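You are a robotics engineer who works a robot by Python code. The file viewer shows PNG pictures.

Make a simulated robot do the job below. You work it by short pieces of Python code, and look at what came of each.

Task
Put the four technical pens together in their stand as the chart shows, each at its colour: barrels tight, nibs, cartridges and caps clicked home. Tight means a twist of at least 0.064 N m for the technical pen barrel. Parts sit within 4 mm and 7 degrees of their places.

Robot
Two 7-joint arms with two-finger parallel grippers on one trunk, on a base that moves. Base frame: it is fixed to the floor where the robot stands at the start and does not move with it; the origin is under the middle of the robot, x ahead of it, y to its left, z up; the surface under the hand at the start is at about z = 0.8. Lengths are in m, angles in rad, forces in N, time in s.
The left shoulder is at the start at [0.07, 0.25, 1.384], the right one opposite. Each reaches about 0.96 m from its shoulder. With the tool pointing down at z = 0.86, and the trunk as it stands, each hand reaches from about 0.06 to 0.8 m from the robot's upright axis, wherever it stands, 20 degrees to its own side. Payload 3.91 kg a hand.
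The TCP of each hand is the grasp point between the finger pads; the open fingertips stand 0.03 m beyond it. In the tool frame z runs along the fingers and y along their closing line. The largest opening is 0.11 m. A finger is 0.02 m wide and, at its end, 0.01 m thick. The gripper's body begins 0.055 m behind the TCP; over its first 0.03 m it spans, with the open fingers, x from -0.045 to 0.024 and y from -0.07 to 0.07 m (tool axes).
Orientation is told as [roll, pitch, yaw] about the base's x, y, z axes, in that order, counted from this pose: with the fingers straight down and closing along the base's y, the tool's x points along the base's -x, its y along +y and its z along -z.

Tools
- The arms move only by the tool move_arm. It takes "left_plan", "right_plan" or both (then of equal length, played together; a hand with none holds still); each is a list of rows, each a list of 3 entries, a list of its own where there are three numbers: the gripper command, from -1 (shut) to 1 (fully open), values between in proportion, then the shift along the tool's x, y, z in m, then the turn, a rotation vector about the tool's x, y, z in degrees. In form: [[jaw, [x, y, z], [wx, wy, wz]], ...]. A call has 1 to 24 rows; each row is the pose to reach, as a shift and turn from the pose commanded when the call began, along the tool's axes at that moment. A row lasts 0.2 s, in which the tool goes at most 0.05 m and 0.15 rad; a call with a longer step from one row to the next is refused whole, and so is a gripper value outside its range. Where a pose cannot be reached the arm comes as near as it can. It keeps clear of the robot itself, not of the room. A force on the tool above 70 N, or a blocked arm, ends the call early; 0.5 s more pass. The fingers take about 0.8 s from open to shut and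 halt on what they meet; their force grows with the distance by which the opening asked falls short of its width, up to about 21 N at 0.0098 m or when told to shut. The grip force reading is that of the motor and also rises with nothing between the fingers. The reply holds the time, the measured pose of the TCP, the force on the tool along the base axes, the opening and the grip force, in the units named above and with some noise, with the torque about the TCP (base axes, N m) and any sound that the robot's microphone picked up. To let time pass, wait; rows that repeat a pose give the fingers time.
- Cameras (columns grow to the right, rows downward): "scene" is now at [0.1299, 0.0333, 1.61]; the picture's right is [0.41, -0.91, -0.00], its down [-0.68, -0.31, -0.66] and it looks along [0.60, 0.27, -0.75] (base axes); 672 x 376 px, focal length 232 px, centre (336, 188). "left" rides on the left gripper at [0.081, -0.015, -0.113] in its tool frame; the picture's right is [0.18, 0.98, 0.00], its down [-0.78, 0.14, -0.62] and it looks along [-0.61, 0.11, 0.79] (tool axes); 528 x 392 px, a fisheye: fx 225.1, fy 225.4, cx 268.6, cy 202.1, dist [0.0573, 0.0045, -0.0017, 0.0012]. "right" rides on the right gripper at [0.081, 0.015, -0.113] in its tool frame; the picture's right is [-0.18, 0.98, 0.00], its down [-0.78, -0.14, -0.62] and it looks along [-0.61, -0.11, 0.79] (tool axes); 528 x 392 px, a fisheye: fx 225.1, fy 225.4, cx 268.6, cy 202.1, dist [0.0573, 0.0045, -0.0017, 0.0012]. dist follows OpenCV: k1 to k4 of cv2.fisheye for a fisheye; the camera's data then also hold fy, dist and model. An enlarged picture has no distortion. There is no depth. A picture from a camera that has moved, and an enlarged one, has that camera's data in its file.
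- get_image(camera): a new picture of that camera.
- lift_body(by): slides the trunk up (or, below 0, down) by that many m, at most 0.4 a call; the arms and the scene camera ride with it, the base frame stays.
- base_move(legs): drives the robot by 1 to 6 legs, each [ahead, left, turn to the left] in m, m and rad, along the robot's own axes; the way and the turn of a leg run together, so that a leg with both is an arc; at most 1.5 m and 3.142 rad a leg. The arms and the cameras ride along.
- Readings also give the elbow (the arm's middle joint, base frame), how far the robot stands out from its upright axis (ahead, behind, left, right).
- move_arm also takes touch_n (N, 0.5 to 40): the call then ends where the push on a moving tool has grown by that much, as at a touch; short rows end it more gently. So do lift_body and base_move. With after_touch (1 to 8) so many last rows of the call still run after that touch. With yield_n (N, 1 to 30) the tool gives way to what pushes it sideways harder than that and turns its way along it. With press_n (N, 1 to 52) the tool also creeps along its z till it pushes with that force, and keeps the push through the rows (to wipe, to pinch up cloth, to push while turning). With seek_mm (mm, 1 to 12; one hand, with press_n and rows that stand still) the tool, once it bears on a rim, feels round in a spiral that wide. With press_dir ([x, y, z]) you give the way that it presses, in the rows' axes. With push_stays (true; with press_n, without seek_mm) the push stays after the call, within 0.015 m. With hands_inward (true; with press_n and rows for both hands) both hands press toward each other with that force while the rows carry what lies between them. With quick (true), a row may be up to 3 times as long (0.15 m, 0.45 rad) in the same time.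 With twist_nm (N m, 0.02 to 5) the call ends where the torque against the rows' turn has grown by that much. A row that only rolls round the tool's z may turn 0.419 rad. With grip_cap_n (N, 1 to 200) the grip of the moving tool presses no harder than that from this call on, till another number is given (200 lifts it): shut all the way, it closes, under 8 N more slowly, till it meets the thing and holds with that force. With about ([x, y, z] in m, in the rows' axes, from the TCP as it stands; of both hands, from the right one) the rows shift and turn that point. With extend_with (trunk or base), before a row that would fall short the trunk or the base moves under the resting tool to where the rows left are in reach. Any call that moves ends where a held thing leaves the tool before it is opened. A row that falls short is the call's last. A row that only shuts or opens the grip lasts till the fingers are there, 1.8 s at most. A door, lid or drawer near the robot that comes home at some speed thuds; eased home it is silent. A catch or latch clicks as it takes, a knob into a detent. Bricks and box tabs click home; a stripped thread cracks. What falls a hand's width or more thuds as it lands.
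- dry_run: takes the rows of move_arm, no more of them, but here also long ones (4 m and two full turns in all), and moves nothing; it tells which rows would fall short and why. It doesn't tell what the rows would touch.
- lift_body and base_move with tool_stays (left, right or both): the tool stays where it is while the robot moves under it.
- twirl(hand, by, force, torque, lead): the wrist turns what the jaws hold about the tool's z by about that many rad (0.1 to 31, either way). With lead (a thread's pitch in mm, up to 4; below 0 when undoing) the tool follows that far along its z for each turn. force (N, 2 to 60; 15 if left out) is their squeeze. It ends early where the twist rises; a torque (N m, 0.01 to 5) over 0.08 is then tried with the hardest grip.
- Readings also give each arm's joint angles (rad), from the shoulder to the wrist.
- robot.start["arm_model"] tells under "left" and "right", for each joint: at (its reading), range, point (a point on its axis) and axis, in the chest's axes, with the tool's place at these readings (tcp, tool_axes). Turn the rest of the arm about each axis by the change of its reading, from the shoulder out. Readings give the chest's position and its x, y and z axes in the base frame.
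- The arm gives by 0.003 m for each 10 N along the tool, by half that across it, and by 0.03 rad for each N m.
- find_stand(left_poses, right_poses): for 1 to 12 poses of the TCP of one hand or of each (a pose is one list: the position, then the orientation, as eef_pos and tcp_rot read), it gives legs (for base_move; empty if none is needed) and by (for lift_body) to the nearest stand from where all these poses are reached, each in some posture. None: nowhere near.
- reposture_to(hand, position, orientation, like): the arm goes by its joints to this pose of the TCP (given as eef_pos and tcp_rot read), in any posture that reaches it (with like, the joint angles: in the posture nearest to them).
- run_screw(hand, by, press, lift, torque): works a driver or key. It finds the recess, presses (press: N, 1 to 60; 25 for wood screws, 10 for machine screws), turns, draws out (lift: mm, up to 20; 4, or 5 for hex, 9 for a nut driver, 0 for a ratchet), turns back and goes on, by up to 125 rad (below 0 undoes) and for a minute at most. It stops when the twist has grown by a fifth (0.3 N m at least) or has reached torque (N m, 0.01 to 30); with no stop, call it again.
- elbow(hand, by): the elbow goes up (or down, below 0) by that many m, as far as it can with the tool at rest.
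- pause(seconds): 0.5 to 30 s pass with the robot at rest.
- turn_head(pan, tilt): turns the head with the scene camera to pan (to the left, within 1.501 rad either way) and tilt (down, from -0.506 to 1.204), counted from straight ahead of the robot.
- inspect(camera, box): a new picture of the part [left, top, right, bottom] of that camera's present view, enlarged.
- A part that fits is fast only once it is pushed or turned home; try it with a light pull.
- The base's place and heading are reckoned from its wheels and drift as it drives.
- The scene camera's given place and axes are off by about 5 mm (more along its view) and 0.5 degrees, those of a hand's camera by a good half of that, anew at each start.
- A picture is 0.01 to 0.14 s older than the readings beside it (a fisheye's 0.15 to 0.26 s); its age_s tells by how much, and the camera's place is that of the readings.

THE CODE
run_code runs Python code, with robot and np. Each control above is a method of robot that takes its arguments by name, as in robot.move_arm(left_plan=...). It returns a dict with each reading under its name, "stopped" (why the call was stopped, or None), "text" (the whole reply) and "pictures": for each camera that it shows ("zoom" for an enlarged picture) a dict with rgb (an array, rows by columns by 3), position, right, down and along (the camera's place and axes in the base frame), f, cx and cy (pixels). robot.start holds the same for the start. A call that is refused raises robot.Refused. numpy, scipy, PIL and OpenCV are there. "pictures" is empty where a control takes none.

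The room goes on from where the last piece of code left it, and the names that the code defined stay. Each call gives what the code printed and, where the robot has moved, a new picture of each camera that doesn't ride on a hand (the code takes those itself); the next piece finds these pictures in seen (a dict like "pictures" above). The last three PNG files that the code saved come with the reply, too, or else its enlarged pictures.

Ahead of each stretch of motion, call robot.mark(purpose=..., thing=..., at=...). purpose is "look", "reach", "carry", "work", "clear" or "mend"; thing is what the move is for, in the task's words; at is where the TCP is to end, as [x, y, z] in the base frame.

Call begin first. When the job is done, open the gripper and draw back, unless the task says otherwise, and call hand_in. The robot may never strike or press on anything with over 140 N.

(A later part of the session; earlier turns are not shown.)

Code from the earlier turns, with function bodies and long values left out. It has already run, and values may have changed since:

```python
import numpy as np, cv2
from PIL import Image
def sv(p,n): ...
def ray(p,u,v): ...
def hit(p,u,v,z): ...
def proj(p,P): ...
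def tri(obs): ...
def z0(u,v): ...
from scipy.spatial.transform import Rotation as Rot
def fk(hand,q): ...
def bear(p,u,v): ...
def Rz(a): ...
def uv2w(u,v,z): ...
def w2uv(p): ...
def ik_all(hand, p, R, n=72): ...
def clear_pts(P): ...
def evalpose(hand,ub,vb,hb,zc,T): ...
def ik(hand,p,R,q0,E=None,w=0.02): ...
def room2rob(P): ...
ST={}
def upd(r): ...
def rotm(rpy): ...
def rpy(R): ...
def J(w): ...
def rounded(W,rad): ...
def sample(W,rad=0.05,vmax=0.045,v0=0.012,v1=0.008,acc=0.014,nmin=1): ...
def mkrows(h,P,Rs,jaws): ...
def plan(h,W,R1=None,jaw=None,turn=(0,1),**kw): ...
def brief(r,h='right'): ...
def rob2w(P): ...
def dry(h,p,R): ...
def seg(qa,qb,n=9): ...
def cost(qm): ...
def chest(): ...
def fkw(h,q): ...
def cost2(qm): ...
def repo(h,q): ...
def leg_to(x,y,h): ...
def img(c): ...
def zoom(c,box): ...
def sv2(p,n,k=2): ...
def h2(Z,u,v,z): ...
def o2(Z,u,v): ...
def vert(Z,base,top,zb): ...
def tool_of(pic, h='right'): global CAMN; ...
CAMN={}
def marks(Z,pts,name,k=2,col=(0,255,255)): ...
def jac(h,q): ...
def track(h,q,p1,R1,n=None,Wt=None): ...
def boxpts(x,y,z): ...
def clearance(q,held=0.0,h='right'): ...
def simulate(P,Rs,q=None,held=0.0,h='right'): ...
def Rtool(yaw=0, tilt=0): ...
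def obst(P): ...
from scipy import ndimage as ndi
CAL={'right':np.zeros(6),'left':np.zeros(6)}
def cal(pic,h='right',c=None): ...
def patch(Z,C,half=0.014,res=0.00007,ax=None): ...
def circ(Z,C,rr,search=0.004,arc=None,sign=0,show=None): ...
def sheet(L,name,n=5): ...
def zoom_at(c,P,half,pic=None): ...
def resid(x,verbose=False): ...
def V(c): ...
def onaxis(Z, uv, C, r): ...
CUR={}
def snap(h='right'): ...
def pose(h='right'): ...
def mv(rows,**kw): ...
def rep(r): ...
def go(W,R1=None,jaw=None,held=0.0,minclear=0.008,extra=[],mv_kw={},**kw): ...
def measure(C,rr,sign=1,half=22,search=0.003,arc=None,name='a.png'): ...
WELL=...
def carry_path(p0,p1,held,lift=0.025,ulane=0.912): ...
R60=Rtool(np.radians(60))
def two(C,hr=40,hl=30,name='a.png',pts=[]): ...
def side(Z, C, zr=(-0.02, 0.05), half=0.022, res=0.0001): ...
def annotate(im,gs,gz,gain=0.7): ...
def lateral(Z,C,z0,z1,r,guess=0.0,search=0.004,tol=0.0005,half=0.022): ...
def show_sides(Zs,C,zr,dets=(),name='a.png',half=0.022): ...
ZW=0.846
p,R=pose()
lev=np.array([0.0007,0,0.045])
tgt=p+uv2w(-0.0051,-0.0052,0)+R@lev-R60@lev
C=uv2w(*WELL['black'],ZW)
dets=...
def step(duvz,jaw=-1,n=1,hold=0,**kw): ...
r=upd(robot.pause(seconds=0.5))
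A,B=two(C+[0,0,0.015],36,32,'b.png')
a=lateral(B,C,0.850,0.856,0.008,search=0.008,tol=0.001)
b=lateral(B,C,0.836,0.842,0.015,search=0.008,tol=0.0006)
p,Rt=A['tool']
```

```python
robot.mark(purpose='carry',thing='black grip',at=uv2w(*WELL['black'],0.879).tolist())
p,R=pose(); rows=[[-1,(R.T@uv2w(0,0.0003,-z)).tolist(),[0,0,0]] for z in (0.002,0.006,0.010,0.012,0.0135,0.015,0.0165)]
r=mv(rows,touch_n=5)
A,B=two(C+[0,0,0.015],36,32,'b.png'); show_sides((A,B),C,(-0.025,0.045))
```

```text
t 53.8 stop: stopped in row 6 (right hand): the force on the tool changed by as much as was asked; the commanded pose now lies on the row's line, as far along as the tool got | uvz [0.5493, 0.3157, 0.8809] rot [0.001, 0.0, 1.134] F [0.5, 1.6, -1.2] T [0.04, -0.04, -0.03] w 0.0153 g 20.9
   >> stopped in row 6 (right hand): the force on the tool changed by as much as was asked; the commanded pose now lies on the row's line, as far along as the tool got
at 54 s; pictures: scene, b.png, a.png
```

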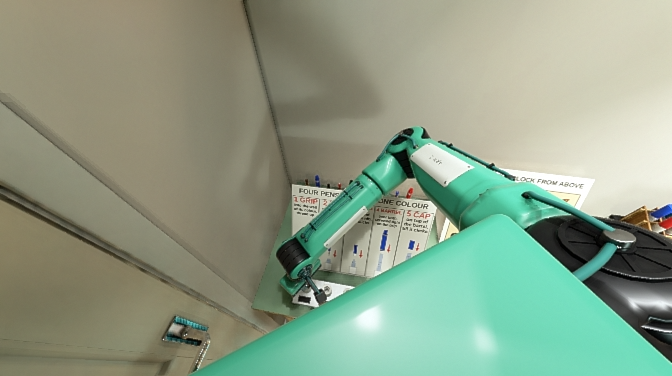

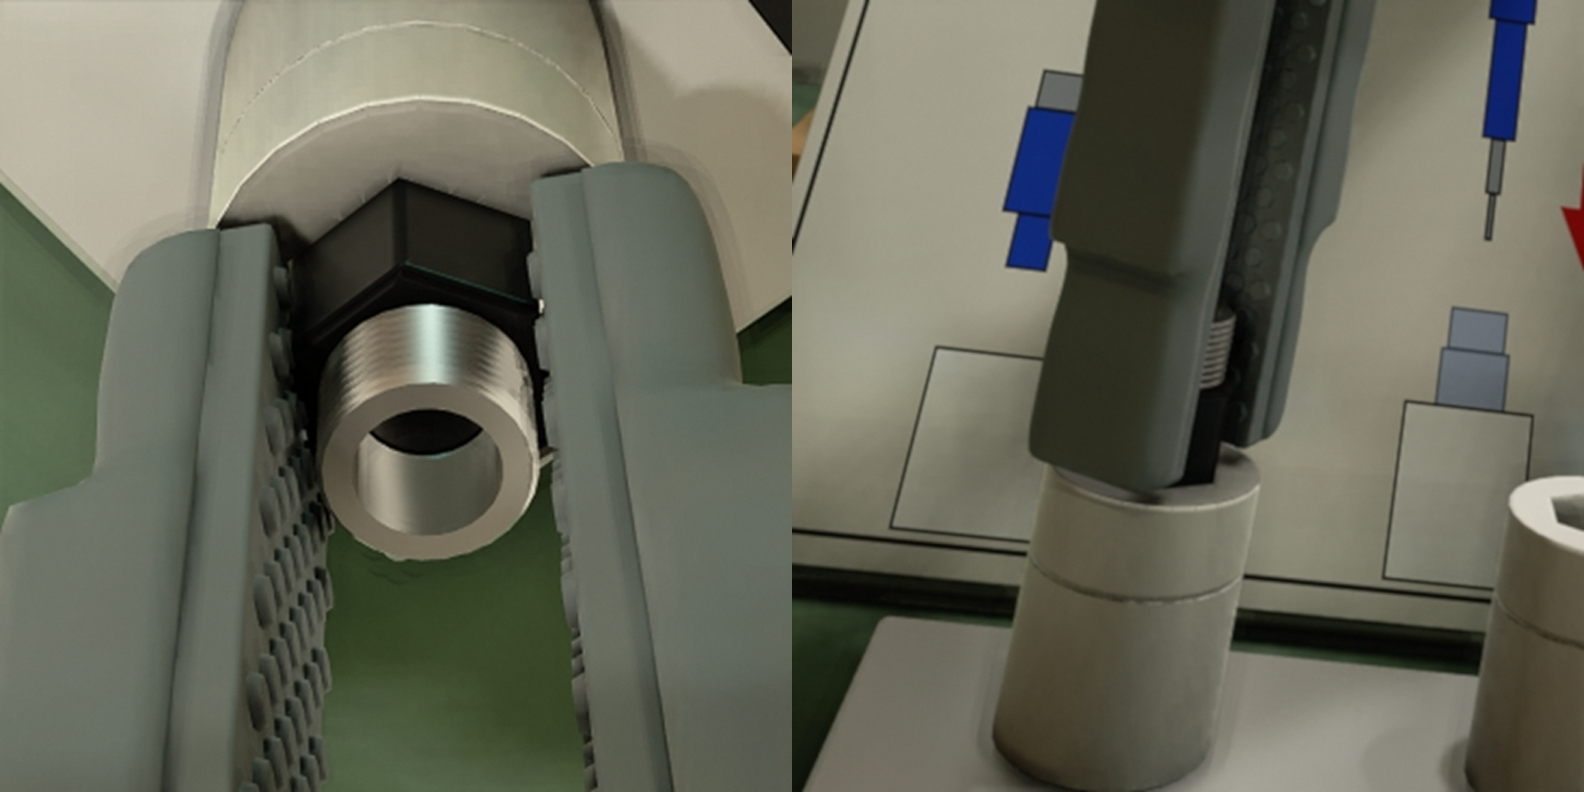

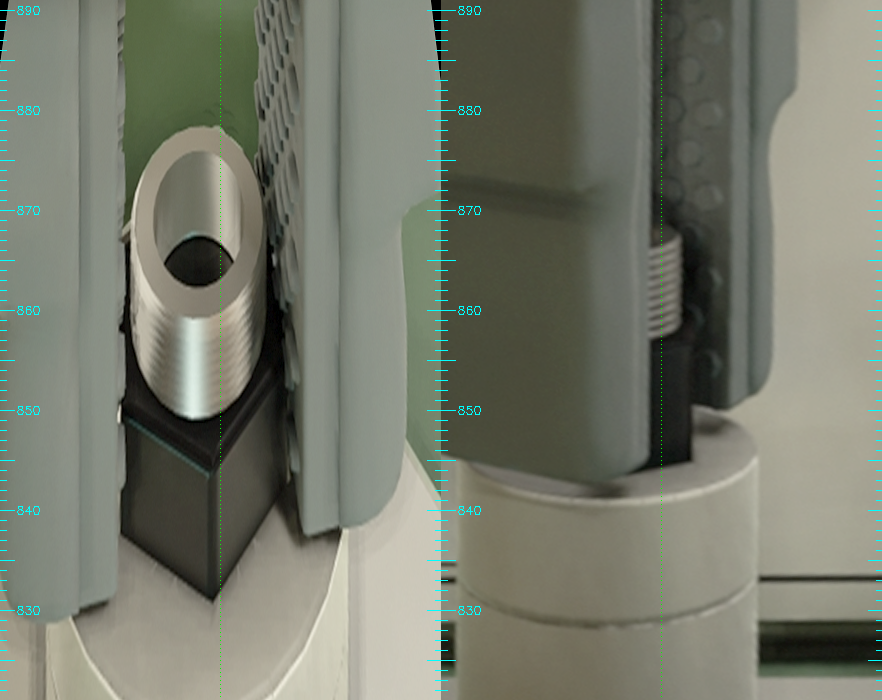

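```python
import copy
def back_path(p0,p1,ulane=0.912,zt=1.15,lift=0.04):
    a,b=w2uv(p0),w2uv(p1); f=lambda t:a[1]+t*(b[1]-a[1])
    W=[(a[0]+0.003,a[1],max(a[2]+lift,0.0)),(0.69,f(0.4),zt),(0.83,f(0.7),zt),(ulane,f(0.97),zt-0.1),(ulane,b[1],max(b[2]+0.04,0.945)),b]
    return [uv2w(*w) for w in W]
def sim_at(dz,fn):
    global ST
    keep=copy.deepcopy(ST); kp=CUR['right_p'].copy()
    ST['chest position']=list(np.array(ST['chest position'])+[0,0,dz]); CUR['right_p']=kp+[0,0,dz]
    try: fn()
    finally: ST.clear(); ST.update(keep); CUR['right_p']=kp
T15=np.radians(15)
def test():
    for u,c,tilt,zg,well,zh in((0.888,9,0,0.857,'red',1.02),(0.947,9,T15,0.882,'brown',0.96),(0.947,6,T15,0.882,'red',0.96),(0.947,8,T15,0.9,'blue',1.045),(0.947,7,T15,0.868,'black',0.96),(0.888,2,0,0.87,'red',0.96)):
        R=Rtool(0,tilt); G=uv2w(u-0.02*np.sin(tilt),V(c),zg)
        P,Rs,_=plan('right',back_path(pose()[0],G,0.912 if tilt==0 else 0.94),R,jaw=0,turn=(0.05,0.6))
        q,s,_=simulate(P,Rs); q2,s2,_=simulate([uv2w(0.8,0.2,1.15),uv2w(*WELL[well],zh)],[R,Rtool(np.radians(60),tilt)],q=q); print(c,s,'q4',round(q[3],2),well,'q4',round(q2[3],2))
for dz in (0.04,0.06): print(dz); sim_at(dz,test)
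```

```text
0.04
9 upper:86w fore:32w wrist:34w body:22l cam:24c fing:48c held:50c lim:0.46 q4 0.81 red q4 2.53
9 upper:86w fore:47l wrist:32w body:22l cam:25c fing:34w held:38w lim:0.43 q4 0.85 brown q4 2.26
6 upper:84w fore:51w wrist:32w body:22w cam:23c fing:34w held:38w lim:0.33 q4 1.27 red q4 2.44
8 upper:84w fore:51w wrist:32w body:22w cam:25c fing:34w held:38w lim:0.40 q4 1.08 blue q4 2.56
7 upper:84w fore:51w wrist:32w body:22w cam:28c fing:34w held:38w lim:0.36 q4 1.12 black q4 2.13
2 upper:89w fore:32w wrist:34w body:37w cam:22c fing:48c held:51c lim:0.23 q4 1.54 red q4 2.39
0.06
9 upper:87w fore:32w wrist:34w body:22l cam:24c fing:48c held:50c lim:0.47 q4 0.72 red q4 2.48
9 upper:87w fore:47l wrist:32w body:22l cam:25c fing:34w held:38w lim:0.44 q4 0.78 brown q4 2.21
6 upper:85w fore:51w wrist:32w body:22w cam:24c fing:34w held:38w lim:0.34 q4 1.22 red q4 2.39
8 upper:85w fore:51w wrist:32w body:22w cam:26c fing:34w held:38w lim:0.41 q4 1.02 blue q4 2.51
7 upper:85w fore:51w wrist:32w body:22w cam:29c fing:34w held:38w lim:0.38 q4 1.06 black q4 2.08
2 upper:89w fore:32w wrist:34w body:37w cam:22c fing:48c held:52c lim:0.25 q4 1.49 red q4 2.34
at 54 s; pictures: none, as the robot has not moved
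```

```python
robot.mark(purpose='clear',thing='black grip',at=(pose()[0]+[0,0,0.1]).tolist())
r=mv([[J(0.028),[0,0,0],[0,0,0]]])
r=upd(robot.lift_body(by=0.10)); snap(); rep(r); print(r['chest position'],r['left_eef_pos'])
A,B=two(C+[0,0,0.012],30,30,'b.png'); show_sides((A,B),C,(-0.025,0.045))
```

```text
t 54.5 stop: None | uvz [0.5492, 0.3159, 0.8805] rot [0.001, 0.0, 1.134] F [0.0, 0.6, 0.5] T [-0.02, 0.0, 0.01] w 0.0282 g 0.0
t 56.3 stop: None | uvz [0.5482, 0.3169, 0.9805] rot [0.001, 0.0, 1.134] F [0.6, -0.1, -0.3] T [0.02, 0.0, 0.02] w 0.0282 g 0.0
[0.2279, 0.1618, 1.4842] [0.323, 0.3234, 1.0838]
at 56 s; pictures: scene, b.png, a.png
```

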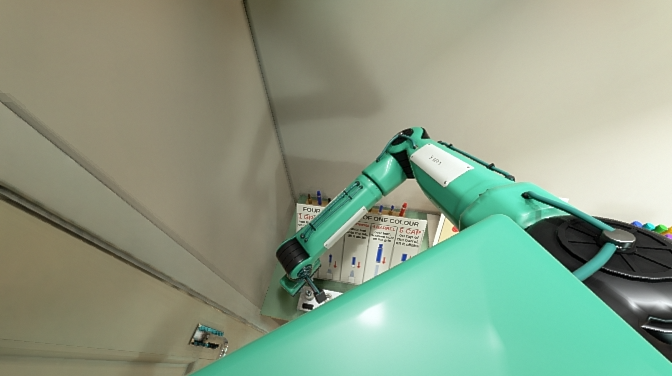

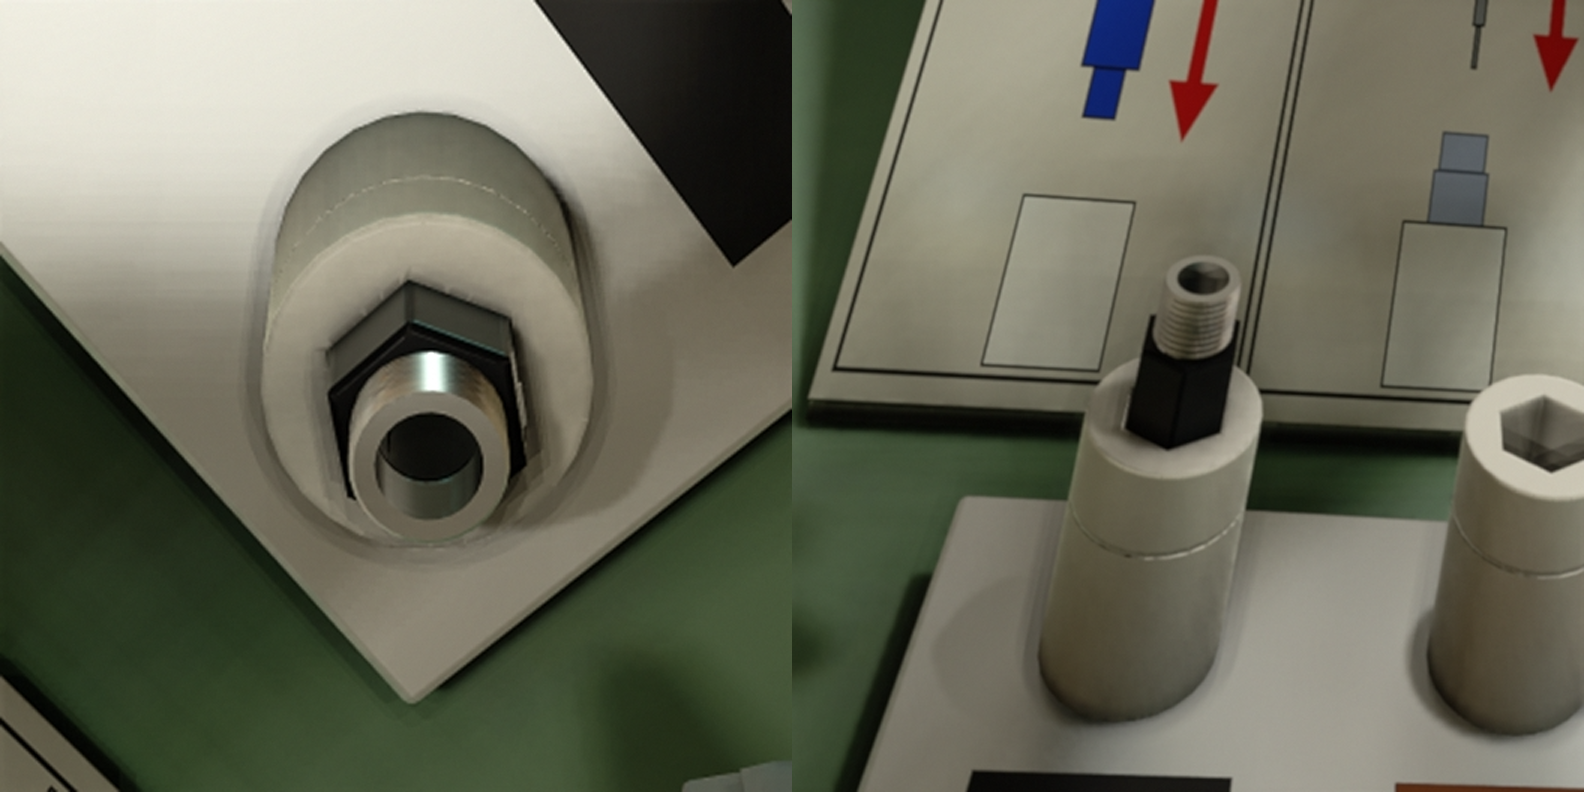

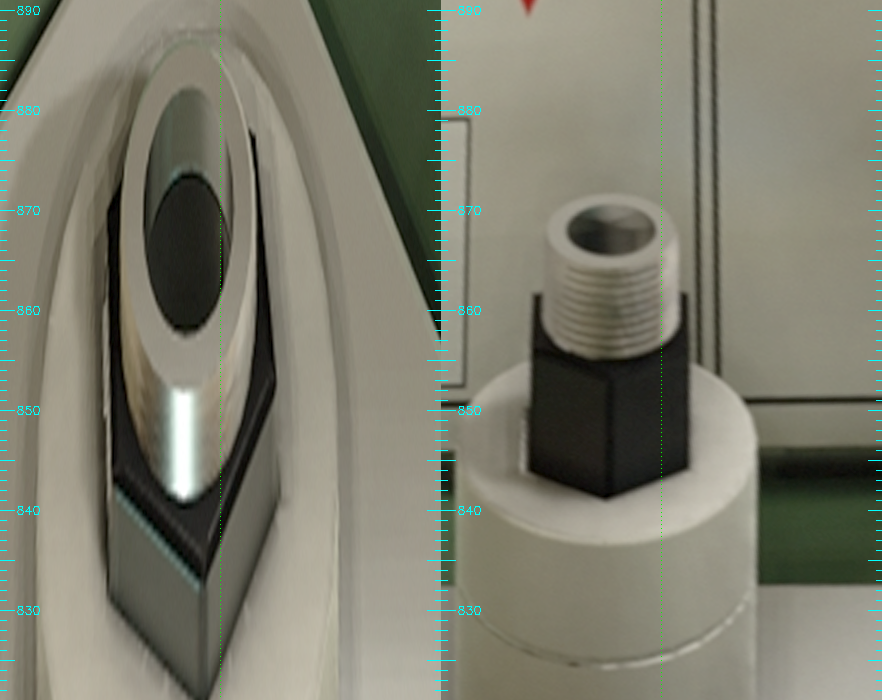

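```python
def path_rows(W,R1,jaw,held=0.0,minclear=0.012,holds=2,turn=(0,1),rad=0.06,v0=0.012,show=True,**kw):
    for vmax,acc in((0.044,0.013),(0.047,0.016),(0.049,0.02),(0.049,0.03)):
        P,Rs,jw=plan('right',W,R1,jaw=jaw,turn=turn,rad=rad,v0=v0,v1=0.002,vmax=vmax,acc=acc,**kw)
        if len(P)+holds<=24: break
    q,s,m=simulate(P,Rs,held=held); print(len(P),'rows',s,'q',np.round(q,2).tolist())
    assert m>minclear,'too close'
    assert float(s.split('lim:')[1])>0.03,'limit'
    rows=mkrows('right',P,Rs,jw); return rows+[rows[-1]]*holds
def back_path(p0,p1,ulane=0.912,zt=1.15,lift=0.04):
    a,b=w2uv(p0),w2uv(p1); f=lambda t:a[1]+t*(b[1]-a[1]); W=[]
    if lift>0: W.append((a[0]+0.002,a[1],a[2]+lift))
    W+=[(0.68,f(0.35),zt),(0.83,f(0.7),zt),(ulane,f(0.97),zt-0.095),(ulane,b[1],max(b[2]+0.06,0.94)),(b[0],b[1],b[2]+0.028),b]
    return [uv2w(*w) for w in W]
UF,UBK=0.8875,0.9465
R0=Rtool()
def reach_grip(col,name,lift):
    G=uv2w(UF,V(col),0.864)
    robot.mark(purpose='reach',thing=name,at=G.tolist())
    W=back_path(pose()[0],G,lift=lift)
    r=mv(path_rows(W,R0,J(0.028),turn=(0.08,0.55),rad=([0.025] if lift>0 else [])+[0.06,0.06,0.06,0.03,0.015]))
    X,Z=measure(uv2w(UF,V(col),0.8512),(.0042,.005),half=36,search=0.005); p,R=Z['tool']; return R.T@(X-p)
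o=reach_grip(0,'brown grip',0)
```

```text
21 rows upper:93w fore:30w wrist:32w body:25s cam:18c fing:48c held:52c lim:0.24 q [1.0, 1.05, -2.02, 1.39, 1.35, -0.61, 1.16]
t 61.3 stop: None | uvz [0.8884, -0.0037, 0.8811] rot [0.037, -0.007, 0.082] F [-0.6, 2.9, 43.9] T [0.75, 0.18, -0.01] w 0.0293 g 2.4
centre [8.845e-01 6.000e-04 8.512e-01] r 4.24 score 0.55 in tool [ 4.11  3.27 30.03]
at 61 s; pictures: scene, a.png
```

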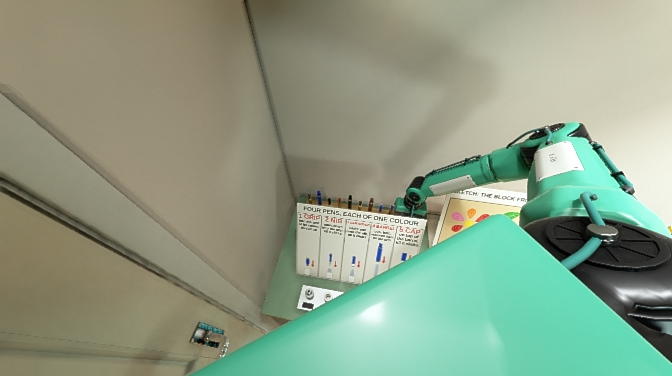

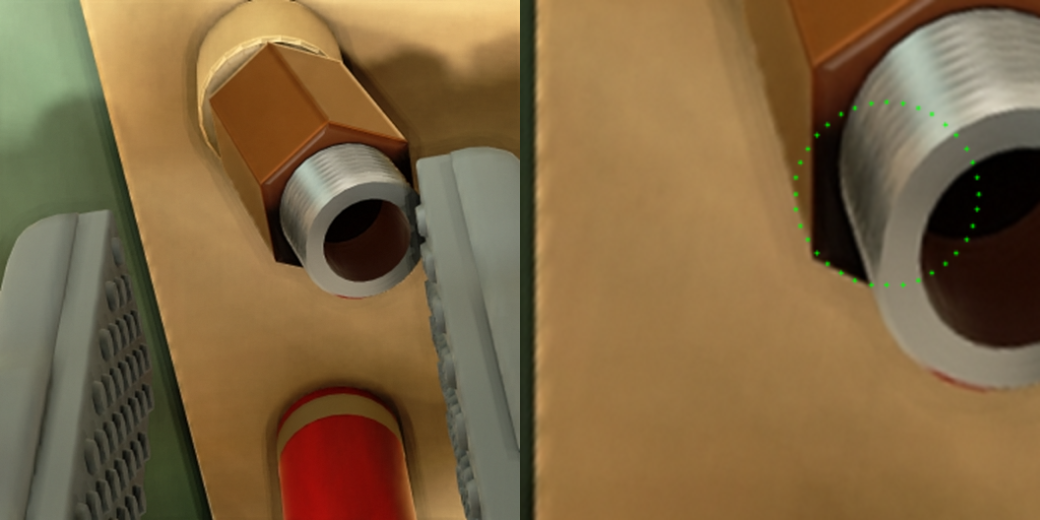

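```python
robot.mark(purpose='mend',thing='brown grip',at=uv2w(UF,V(0),0.895).tolist())
rows=[[J(0.028),[0,0,-z],[0,0,0]] for z in (0.008,0.016,0.023,0.029,0.031,0.031,0.031)]
r=mv(rows); print(w2uv(r['right_eef_pos']))
X,Z=measure(uv2w(UF,V(0),0.8512),(.0042,.005),half=50,search=0.007); sv2(CUR['right'],'b.png')
```

```text
t 63.3 stop: None | uvz [0.8867, -0.0074, 0.8933] rot [0.003, 0.004, 0.085] F [-0.1, 0.2, 0.2] T [0.01, 0.03, -0.01] w 0.0284 g 0.1
[ 0.88575268 -0.00642153  0.8948    ]
centre [0.8849 0.     0.8512] r 4.54 score 2.06 in tool [ 1.63  7.16 42.15]
at 63 s; pictures: scene, a.png, b.png
```

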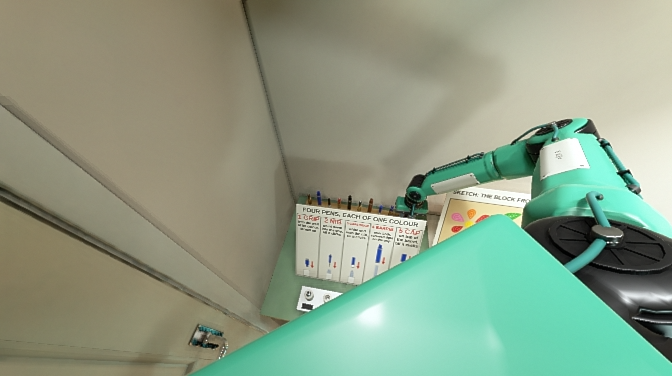

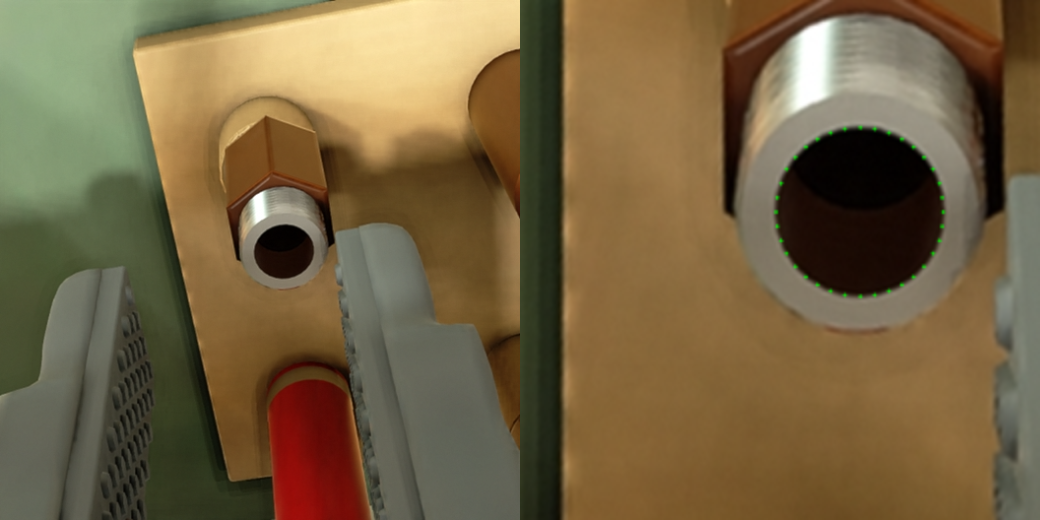

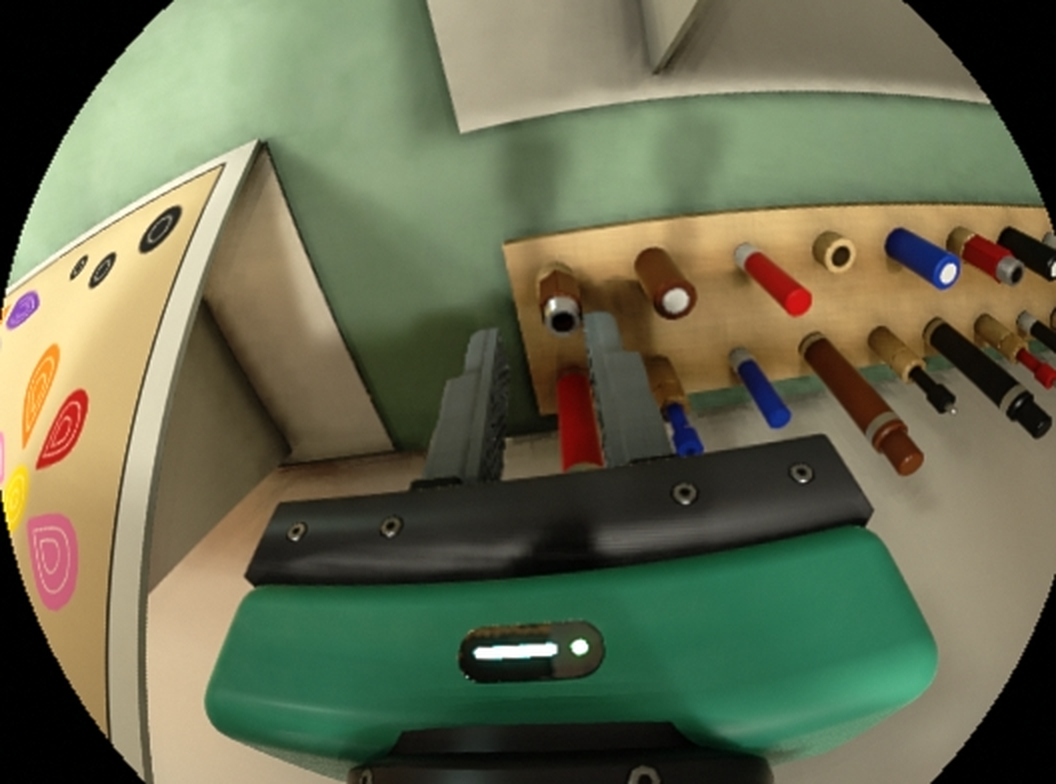

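```python
CMD=[np.array(ST['right_eef_pos']),rotm(ST['right_tcp_rot'])]; LOG=[]
def pose(h='right'):
    if h=='right': return CMD[0].copy(),CMD[1].copy()
    return np.array(ST[h+'_eef_pos']),rotm(ST[h+'_tcp_rot'])
def rep(r):
    print('t',r['clock'],'| cmd',np.round(w2uv(CMD[0]),4).tolist(),'read-cmd',np.round(w2uv(np.array(r['right_eef_pos'])-CMD[0])*1e3,1).tolist(),'drot',np.round(Rot.from_matrix(rotm(r['right_tcp_rot'])@CMD[1].T).as_rotvec(),3).tolist(),'F',r['right_wrist_force'],'T',r['right_torque'],'w',r['right_gripper_width'],'g',r['right_grip_force'])
    known=('clock','left','right_','right joints allow','trunk travel','robot x','stands out','chest','head pan')
    for l in r['text'].split('\n'):
        if l and not l.startswith(known): print('   >>',l)
def mv(rows,**kw):
    p0,R0_=pose(); before=np.array(ST['right_eef_pos'])
    r=upd(robot.move_arm(right_plan=rows,**kw))
    last=rows[-1]; d=R0_@np.array(last[1]); R1=R0_@Rot.from_rotvec(np.radians(last[2])).as_matrix()
    if r['stopped'] or 'press_n' in kw:
        act=np.array(r['right_eef_pos'])-before
        if 'seek_mm' in kw: d=act
        else: d=np.r_[d[:2],act[2]]      # stops come on upright strokes
        if 'twist_nm' in kw: R1=Rz(Rot.from_matrix(rotm(r['right_tcp_rot'])@R0_.T).as_rotvec()[2])@R0_
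    CMD[0]=p0+d; CMD[1]=R1; snap(); rep(r); LOG.append((CMD[0].copy(),CMD[1].copy(),dict(ST))); return r
def descend(dlat,dz,jaw,close=False,touch=4,holds=2):
    # dlat: level shift (base axes) made first, then dz down
    p,R=pose(); a=p+np.r_[dlat[:2],0]; L=np.linalg.norm(dlat[:2])
    P=[a-[0,0,min(0.002,dz/4)]] if L<0.004 else [p+np.r_[dlat[:2]*0.6,0],a-[0,0,0.001]]
    z=(p-P[-1])[2]; n=max(1,int(np.ceil((dz-z)/0.005)))
    P+=[a-[0,0,z+(dz-z)*(i+1)/n] for i in range(n)]
    rows=mkrows('right',P,[R]*len(P),[jaw]*len(P)); rows+=[rows[-1]]*holds
    return mv(rows,touch_n=touch)
p,R=Z['tool']; o=X-p
robot.mark(purpose='reach',thing='brown grip',at=uv2w(UF,V(0),0.864).tolist())
r=descend(o,-o[2]-0.0123,J(0.028))
X,Z=measure(X,(.0042,.005),half=36,search=0.005)
```

```text
t 65.5 | cmd [0.884, 0.0009, 0.865] read-cmd [1.2, -0.5, 0.4] drot [0.002, 0.0, -0.0] F [0.4, 0.7, 0.8] T [-0.02, -0.03, 0.0] w 0.0284 g 0.1
centre [ 8.884e-01 -4.000e-04  8.512e-01] r 4.64 score 1.94 in tool [-1.75 -0.35 14.71]
at 66 s; pictures: scene, a.png
```

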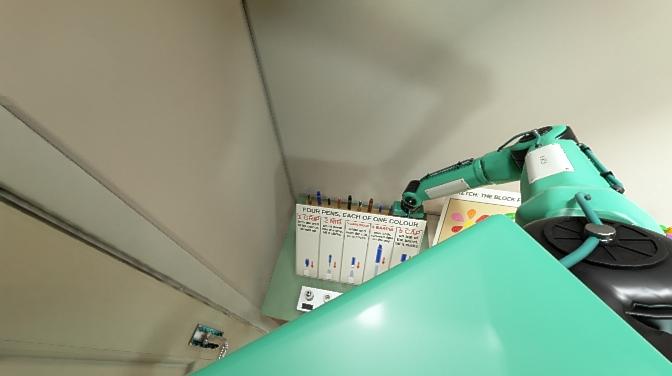

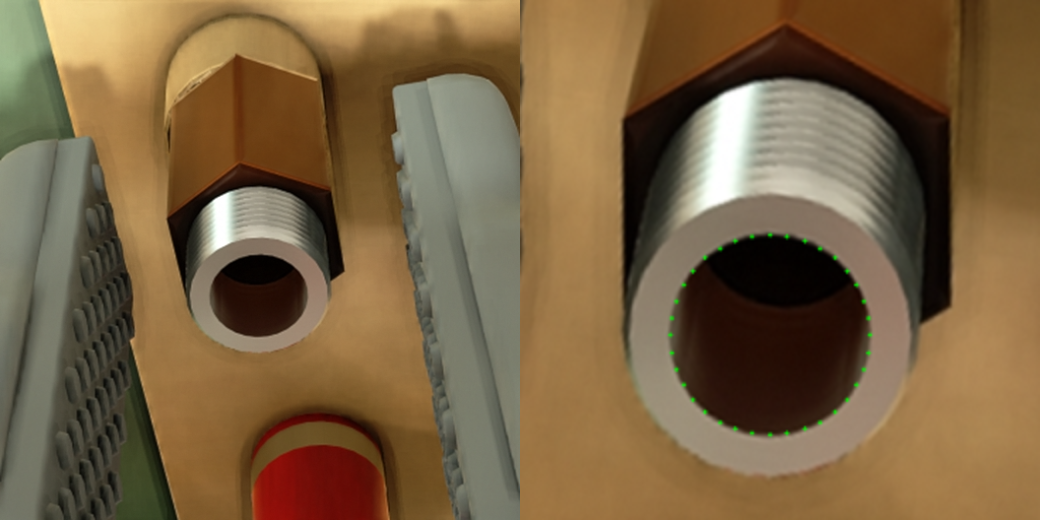

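```python
def rd(h): return np.array(ST[h+'_eef_pos']),rotm(ST[h+'_tcp_rot'])
def img(c):
    p=robot.get_image(camera=c)['pictures'][c]
    if c!='scene': p['pose']=rd(c)
    return p
def zoom(c,box):
    p=robot.inspect(camera=c,box=[int(round(b)) for b in box])['pictures']['zoom']
    if c!='scene': p['pose']=rd(c)
    return p
def cal(pic,h='right',c=None):
    c=CAL[h] if c is None else c
    p,R=pic['pose'] if 'pose' in pic else tool_of(pic,h); C=R@Rot.from_rotvec(c[3:]).as_matrix()@CAMN[h][1]
    o=dict(pic); o['position']=p+R@(CAMN[h][0]+c[:3]); o['right'],o['down'],o['along']=C.T; o['tool']=(p,R); return o
def V(c): return -0.0003+0.0465*c
UF,UBK=0.8862,0.9455; DZ=0.0015   # reading frame lies 1.5 mm above the first camera frame
ZG=0.8512+DZ
snap(); X,Z=measure(uv2w(UF,V(0),ZG),(.0042,.005),half=36,search=0.005)
def grasp_lift(dlat,jaw_open,lifts=(0.004,0.012,0.022)):
    p,R=pose(); a=p+np.r_[dlat[:2],0]; P=[];jw=[]
    if np.linalg.norm(dlat[:2])>0.0007: P.append(a); jw.append(jaw_open)
    else: a=p
    P.append(a); jw.append(-1)
    for z in lifts: P.append(a+[0,0,z]); jw.append(-1)
    return mv(mkrows('right',P,[R]*len(P),jw))
robot.mark(purpose='carry',thing='brown grip',at=uv2w(0.548,0.2507,0.882).tolist())
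r=grasp_lift(X-Z['tool'][0],J(0.028))
def inhand(o,rr,sign=1,half=36):
    p,R=rd('right'); return measure(p+R@np.array(o),rr,sign=sign,half=half)
X,Z=inhand([0,0,0.0127],(.0042,.005))
```

```text
centre [8.855e-01 3.000e-04 8.527e-01] r 4.56 score 1.96 in tool [-0.37 -0.19 12.7 ]
t 67.0 | cmd [0.884, 0.0009, 0.887] read-cmd [1.0, 1.4, -0.1] drot [0.002, 0.002, -0.0] F [0.9, 0.7, -0.9] T [0.01, 0.02, 0.01] w 0.0152 g 21.4
centre [0.8853 0.0027 0.8742] r 4.56 score 1.91 in tool [-0.36  0.29 12.7 ]
at 67 s; pictures: scene, a.png
```

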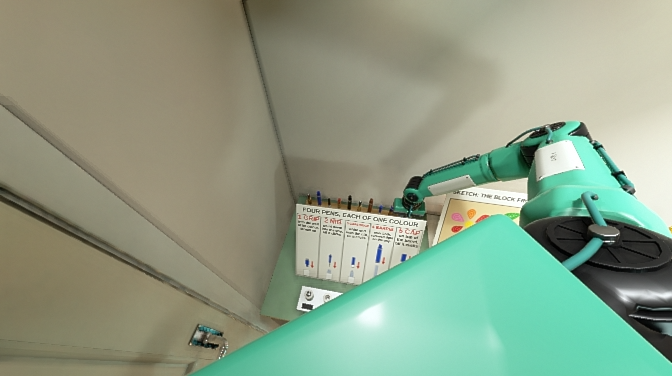

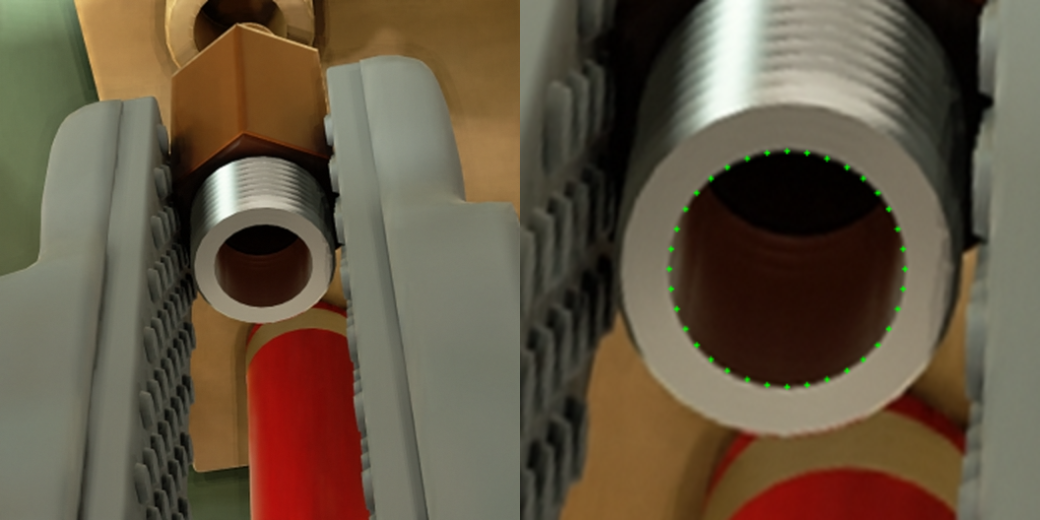

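```python
for c in WELL: WELL[c]=np.array([0.548,0.3167-0.066*list(WELL).index(c)])
ZW=0.849
def carry_path(p0,p1,held,ulane=0.912):
    a,b=w2uv(p0),w2uv(p1); zt=1.072+0.035+max(held,0.03)
    f=lambda t:a[1]+t*(b[1]-a[1])
    W=[(ulane,a[1],max(a[2]+0.04,0.935)),(ulane,f(0.05),zt-0.11),(0.83,f(0.3),zt),(0.70,f(0.6),zt),(b[0]+0.003,f(0.99),min(zt-0.04,b[2]+0.08)),b]
    return [uv2w(*w) for w in W]
def carry(p1,R1,held,ulane=0.912):
    W=carry_path(pose()[0],p1,held,ulane)
    return mv(path_rows(W,R1,-1,held=held-0.02,turn=(0.42,0.9),rad=[0.025,0.06,0.06,0.06,0.045]))
def offs(dets):
    # dets: [(e, offset of part from target along e)] -> level shift that aligns them
    E=np.array([d[0][:2] for d in dets]); b=np.array([d[1] for d in dets]); return np.r_[-np.linalg.solve(E,b),0]
def grip_align(c):
    C=uv2w(*WELL[c],ZW); p,Rt=rd('right'); A,B=two(C+[0,0,0.018],50,36,'b.png'); sh=[]
    Xw,r_,s=circ(A,C,(.0144,.0152),0.007,sign=-1,show=sh,arc=(150,370)); Xt,r2,s2=circ(A,p+Rt@[0,0,0.0127],(.0042,.005),0.002,sign=1,show=sh)
    Xb=Xt+Rt@[0,0,0.033]; print('well',np.round(w2uv(Xw),4),round(r_,4),'part-well by right cam',np.round(w2uv(Xb-Xw)*1e3,1))
    e0=side(A,Xw)[3]; zb=Xb[2]-0.0025
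    a=lateral(B,Xw,zb+0.002,zb+0.008,0.0085,search=0.012,tol=0.0009,half=0.03); b=lateral(B,Xw,0.836,0.842,0.015,search=0.010,tol=0.0006,half=0.03)
    show_sides((A,B),Xw,(-0.025,0.06),[(1,zb+.002,zb+.008,*a[:2]),(1,.836,.842,*b[:2])],half=0.03)
    d=offs([(e0,e0@(Xb-Xw)),(a[2],a[0]-b[0])]); print('left off',round((a[0]-b[0])*1e3,2),'shift',np.round(w2uv(d)*1e3,2)); return d,Xb[2]-ZW
r=carry(uv2w(*WELL['brown'],0.913),R60,0.058)
d,gap=grip_align('brown'); print(gap)
```

```text
22 rows upper:101w fore:28w wrist:30w body:31s cam:19c fing:62c held:29c lim:0.18 q [1.0, 0.47, -2.09, 1.9, 0.74, -1.12, 1.37]
t 72.7 | cmd [0.548, 0.2507, 0.913] read-cmd [0.1, 1.7, 0.5] drot [-0.006, -0.001, -0.004] F [0.5, -0.5, -0.4] T [-0.01, -0.01, 0.0] w 0.0152 g 21.0
well [0.5472 0.2484 0.849 ] 0.0151 part-well by right cam [ 0.8  4.1 18.8]
left off -3.18 shift [-0.09 -3.22  0.  ]
0.01880077689608506
at 73 s; pictures: scene, b.png, a.png
```

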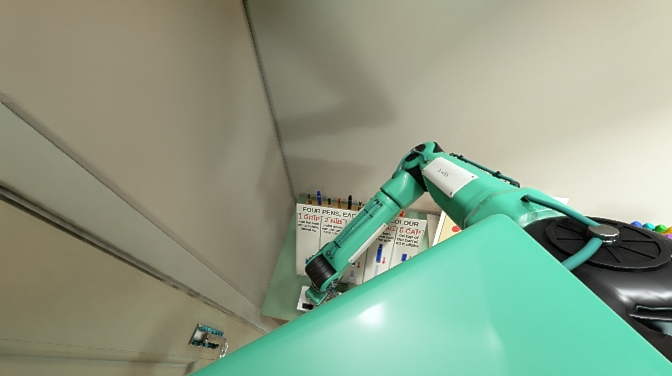

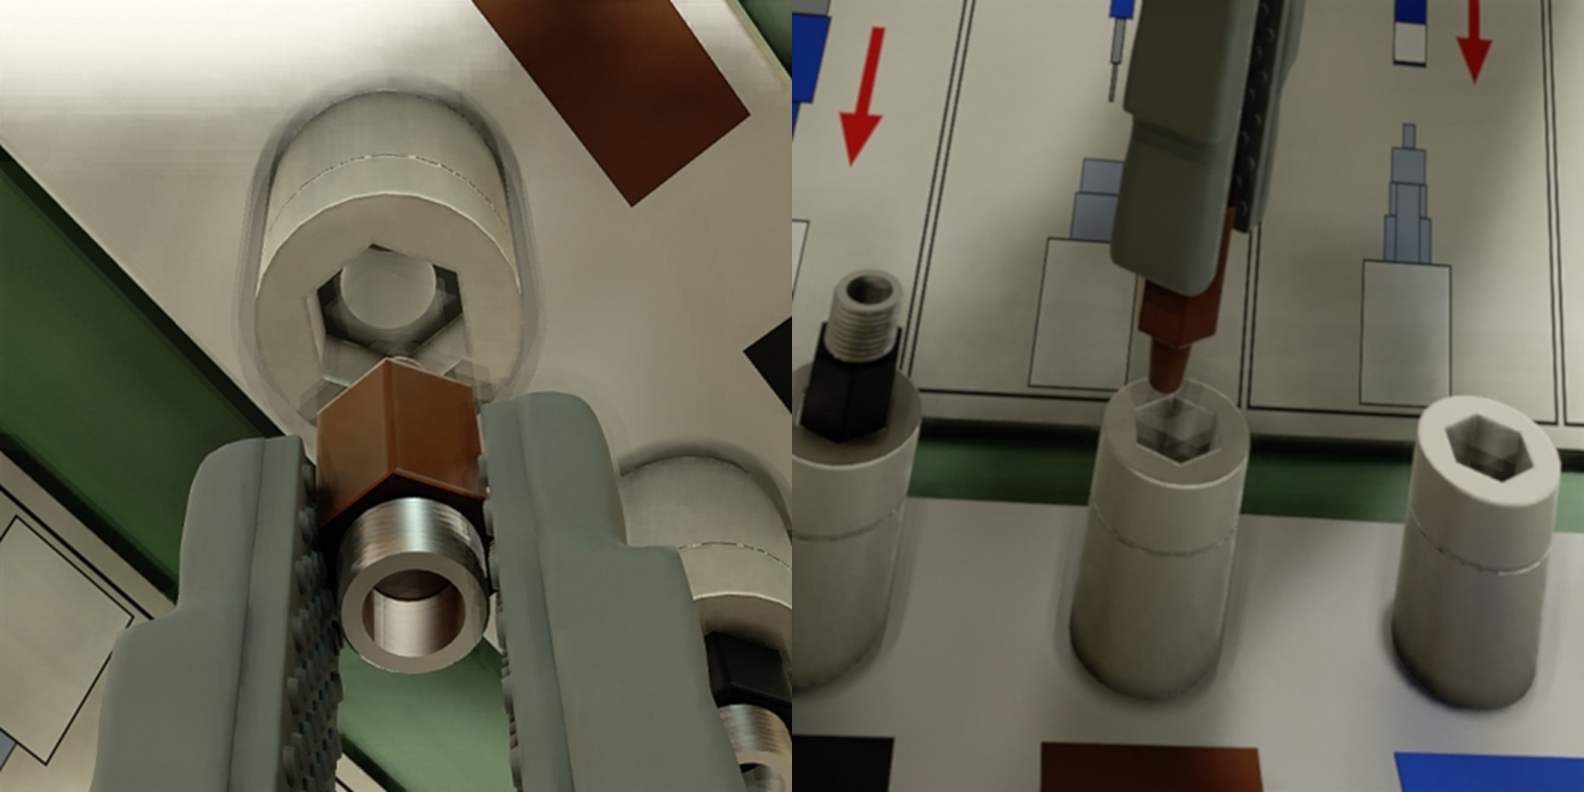

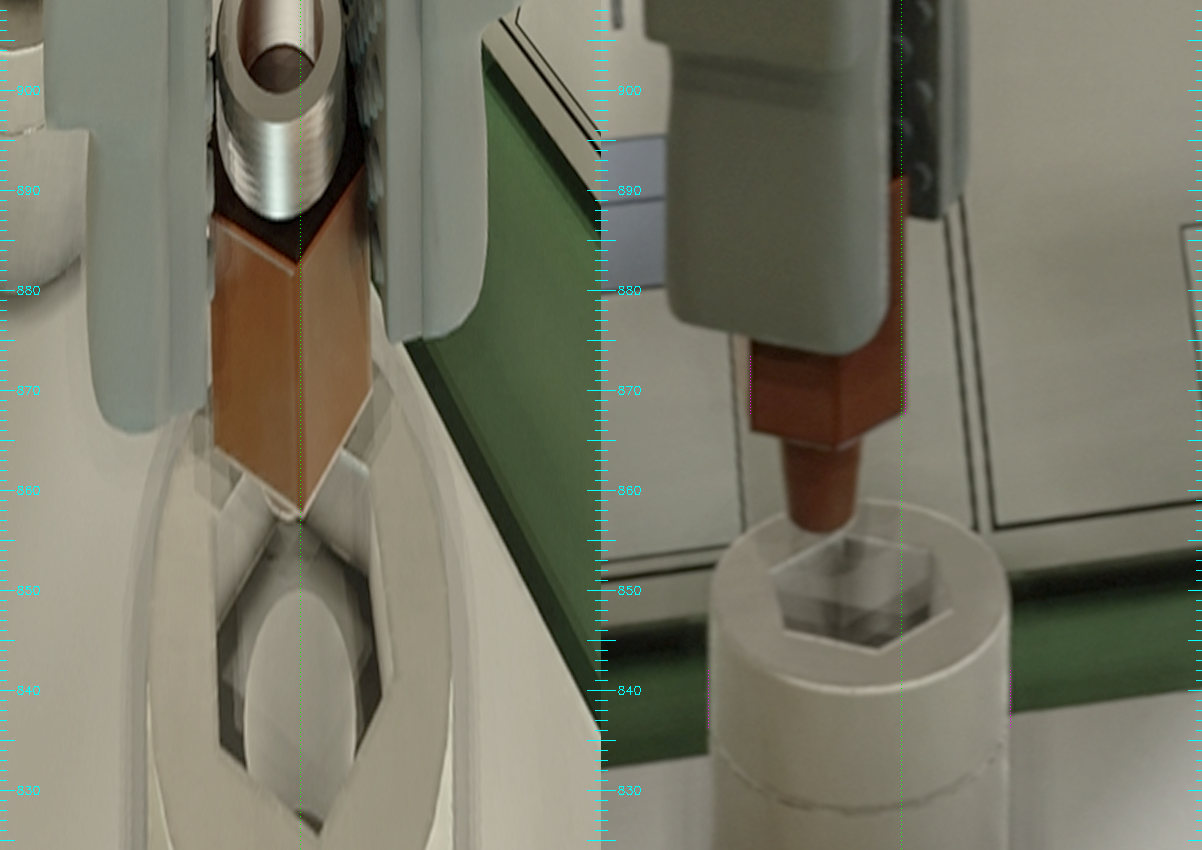

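```python
r=descend(uv2w(-0.0007,-0.0039,0),gap-0.002,-1)
def grip_check(c):
    C=uv2w(*WELL[c],ZW); p,Rt=rd('right'); A,B=two(C+[0,0,0.012],38,30,'b.png'); sh=[]
    Xw,r_,s=circ(A,C,(.0146,.0152),0.005,sign=0,show=sh,arc=(150,310)); Xt,r2,s2=circ(A,p+Rt@[0,0,0.0127],(.0042,.005),0.002,sign=1,show=sh)
    Xb=Xt+Rt@[0,0,0.033]; print('well',np.round(w2uv(Xw),4),round(r_,4),'part-well by right cam',np.round(w2uv(Xb-Xw)*1e3,1))
    show_sides((A,B),Xw,(-0.025,0.035),half=0.025); sheet(sh,'c.png',2); return Xw-Xb
d=grip_check('brown')
```

```text
t 74.0 | cmd [0.5473, 0.2468, 0.8962] read-cmd [1.9, 1.7, -0.6] drot [-0.006, -0.001, -0.004] F [0.2, 0.8, -0.3] T [0.0, 0.01, -0.02] w 0.0152 g 21.1
well [0.5483 0.2492 0.849 ] 0.0149 part-well by right cam [ 0.8 -0.7  0.9]
at 74 s; pictures: scene, b.png, a.png, c.png
```

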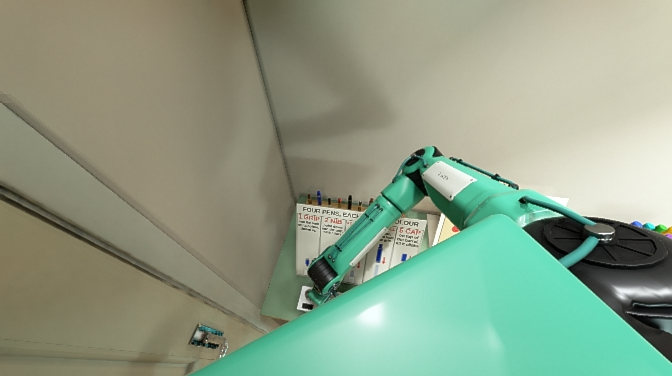

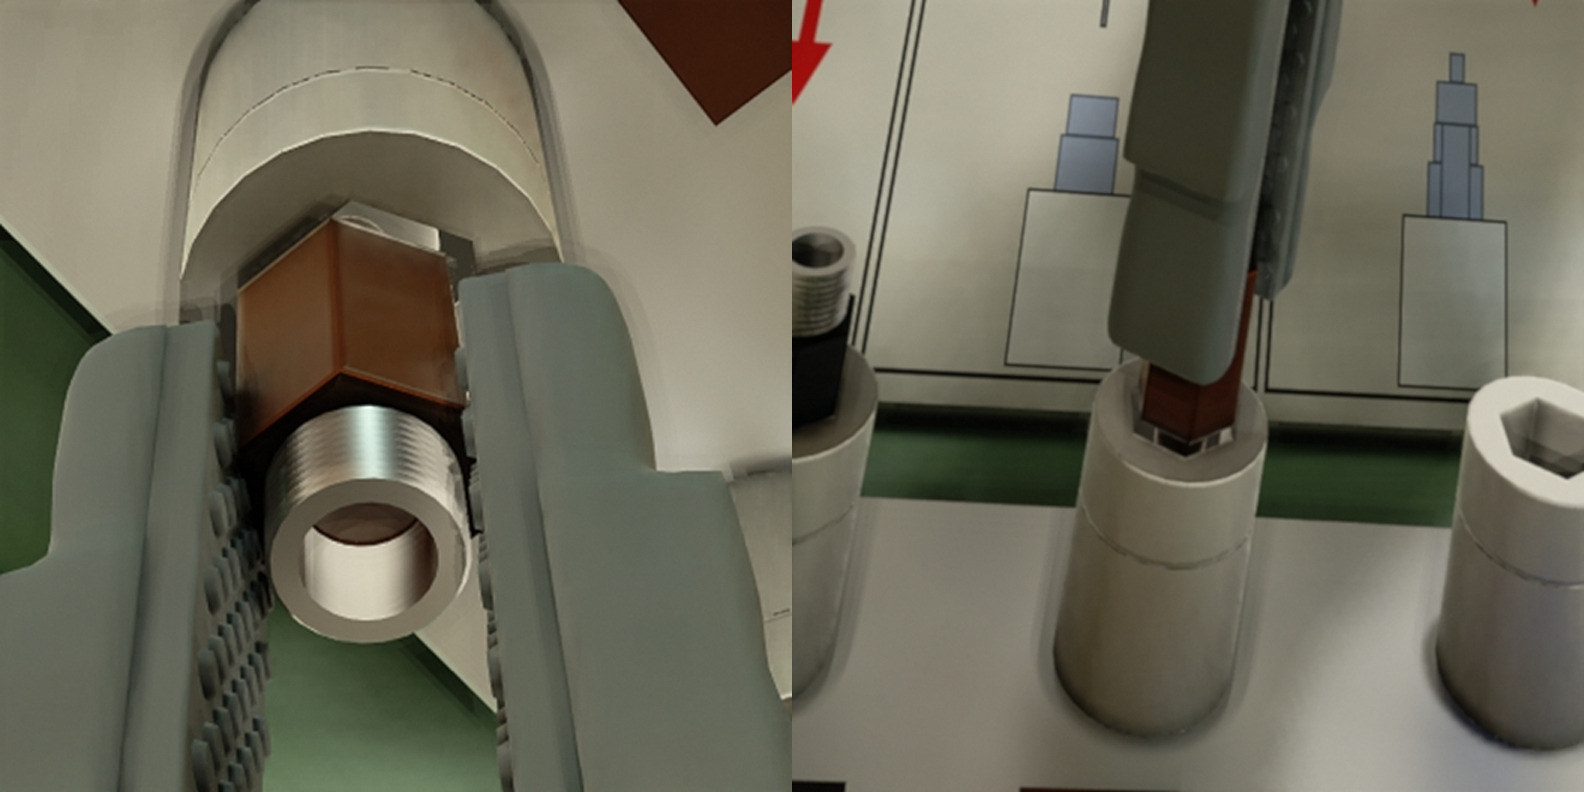

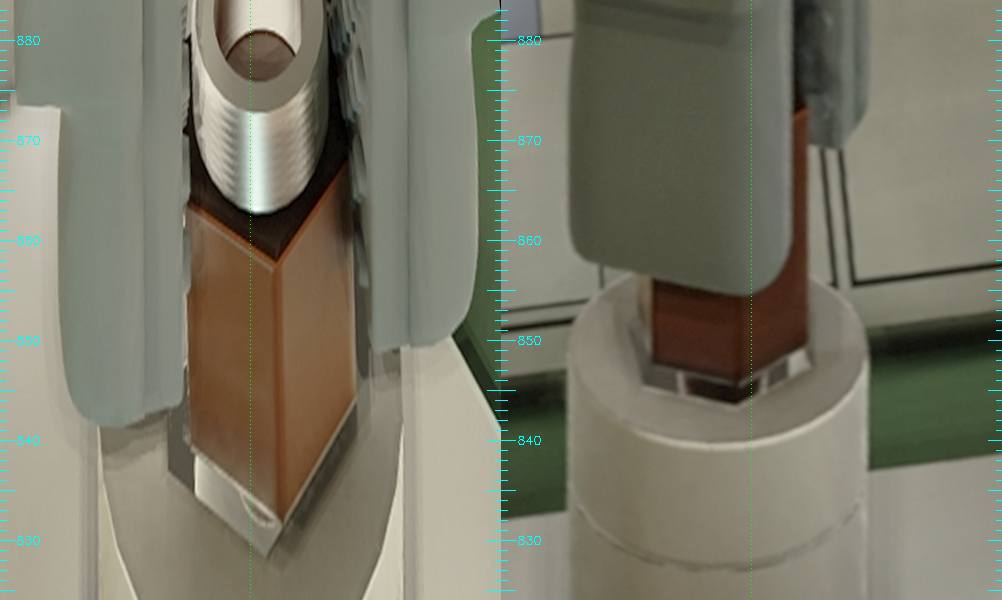

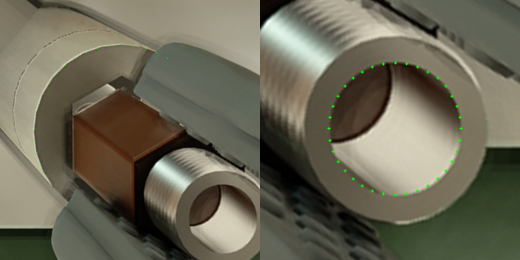

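```python
def insert(dlat,depth,touch=5,jaw=-1,stepz=0.004):
    p,R=pose(); a=p+np.r_[dlat[:2],0]; P=[a-[0,0,0.0003]] if np.linalg.norm(dlat[:2])>0.0003 else []
    n=int(np.ceil(depth/stepz)); P+=[a-[0,0,depth*(i+1)/n] for i in range(n)]
    return mv(mkrows('right',P,[R]*len(P),[jaw]*len(P)),touch_n=touch)
r=insert(uv2w(-0.001,0.0007,0),0.017)
C=uv2w(*WELL['brown'],ZW); A,B=two(C+[0,0,0.012],38,30,'b.png')
```

```text
t 75.8 | cmd [0.5463, 0.2475, 0.8841] read-cmd [0.9, 1.2, -0.6] drot [-0.004, -0.001, -0.004] F [0.7, 1.5, -0.5] T [0.1, -0.03, 0.07] w 0.0152 g 20.6
   >> stopped in row 6 (right hand): the force on the tool changed by as much as was asked; the commanded pose now lies on the row's line, as far along as the tool got
at 76 s; pictures: scene, b.png
```

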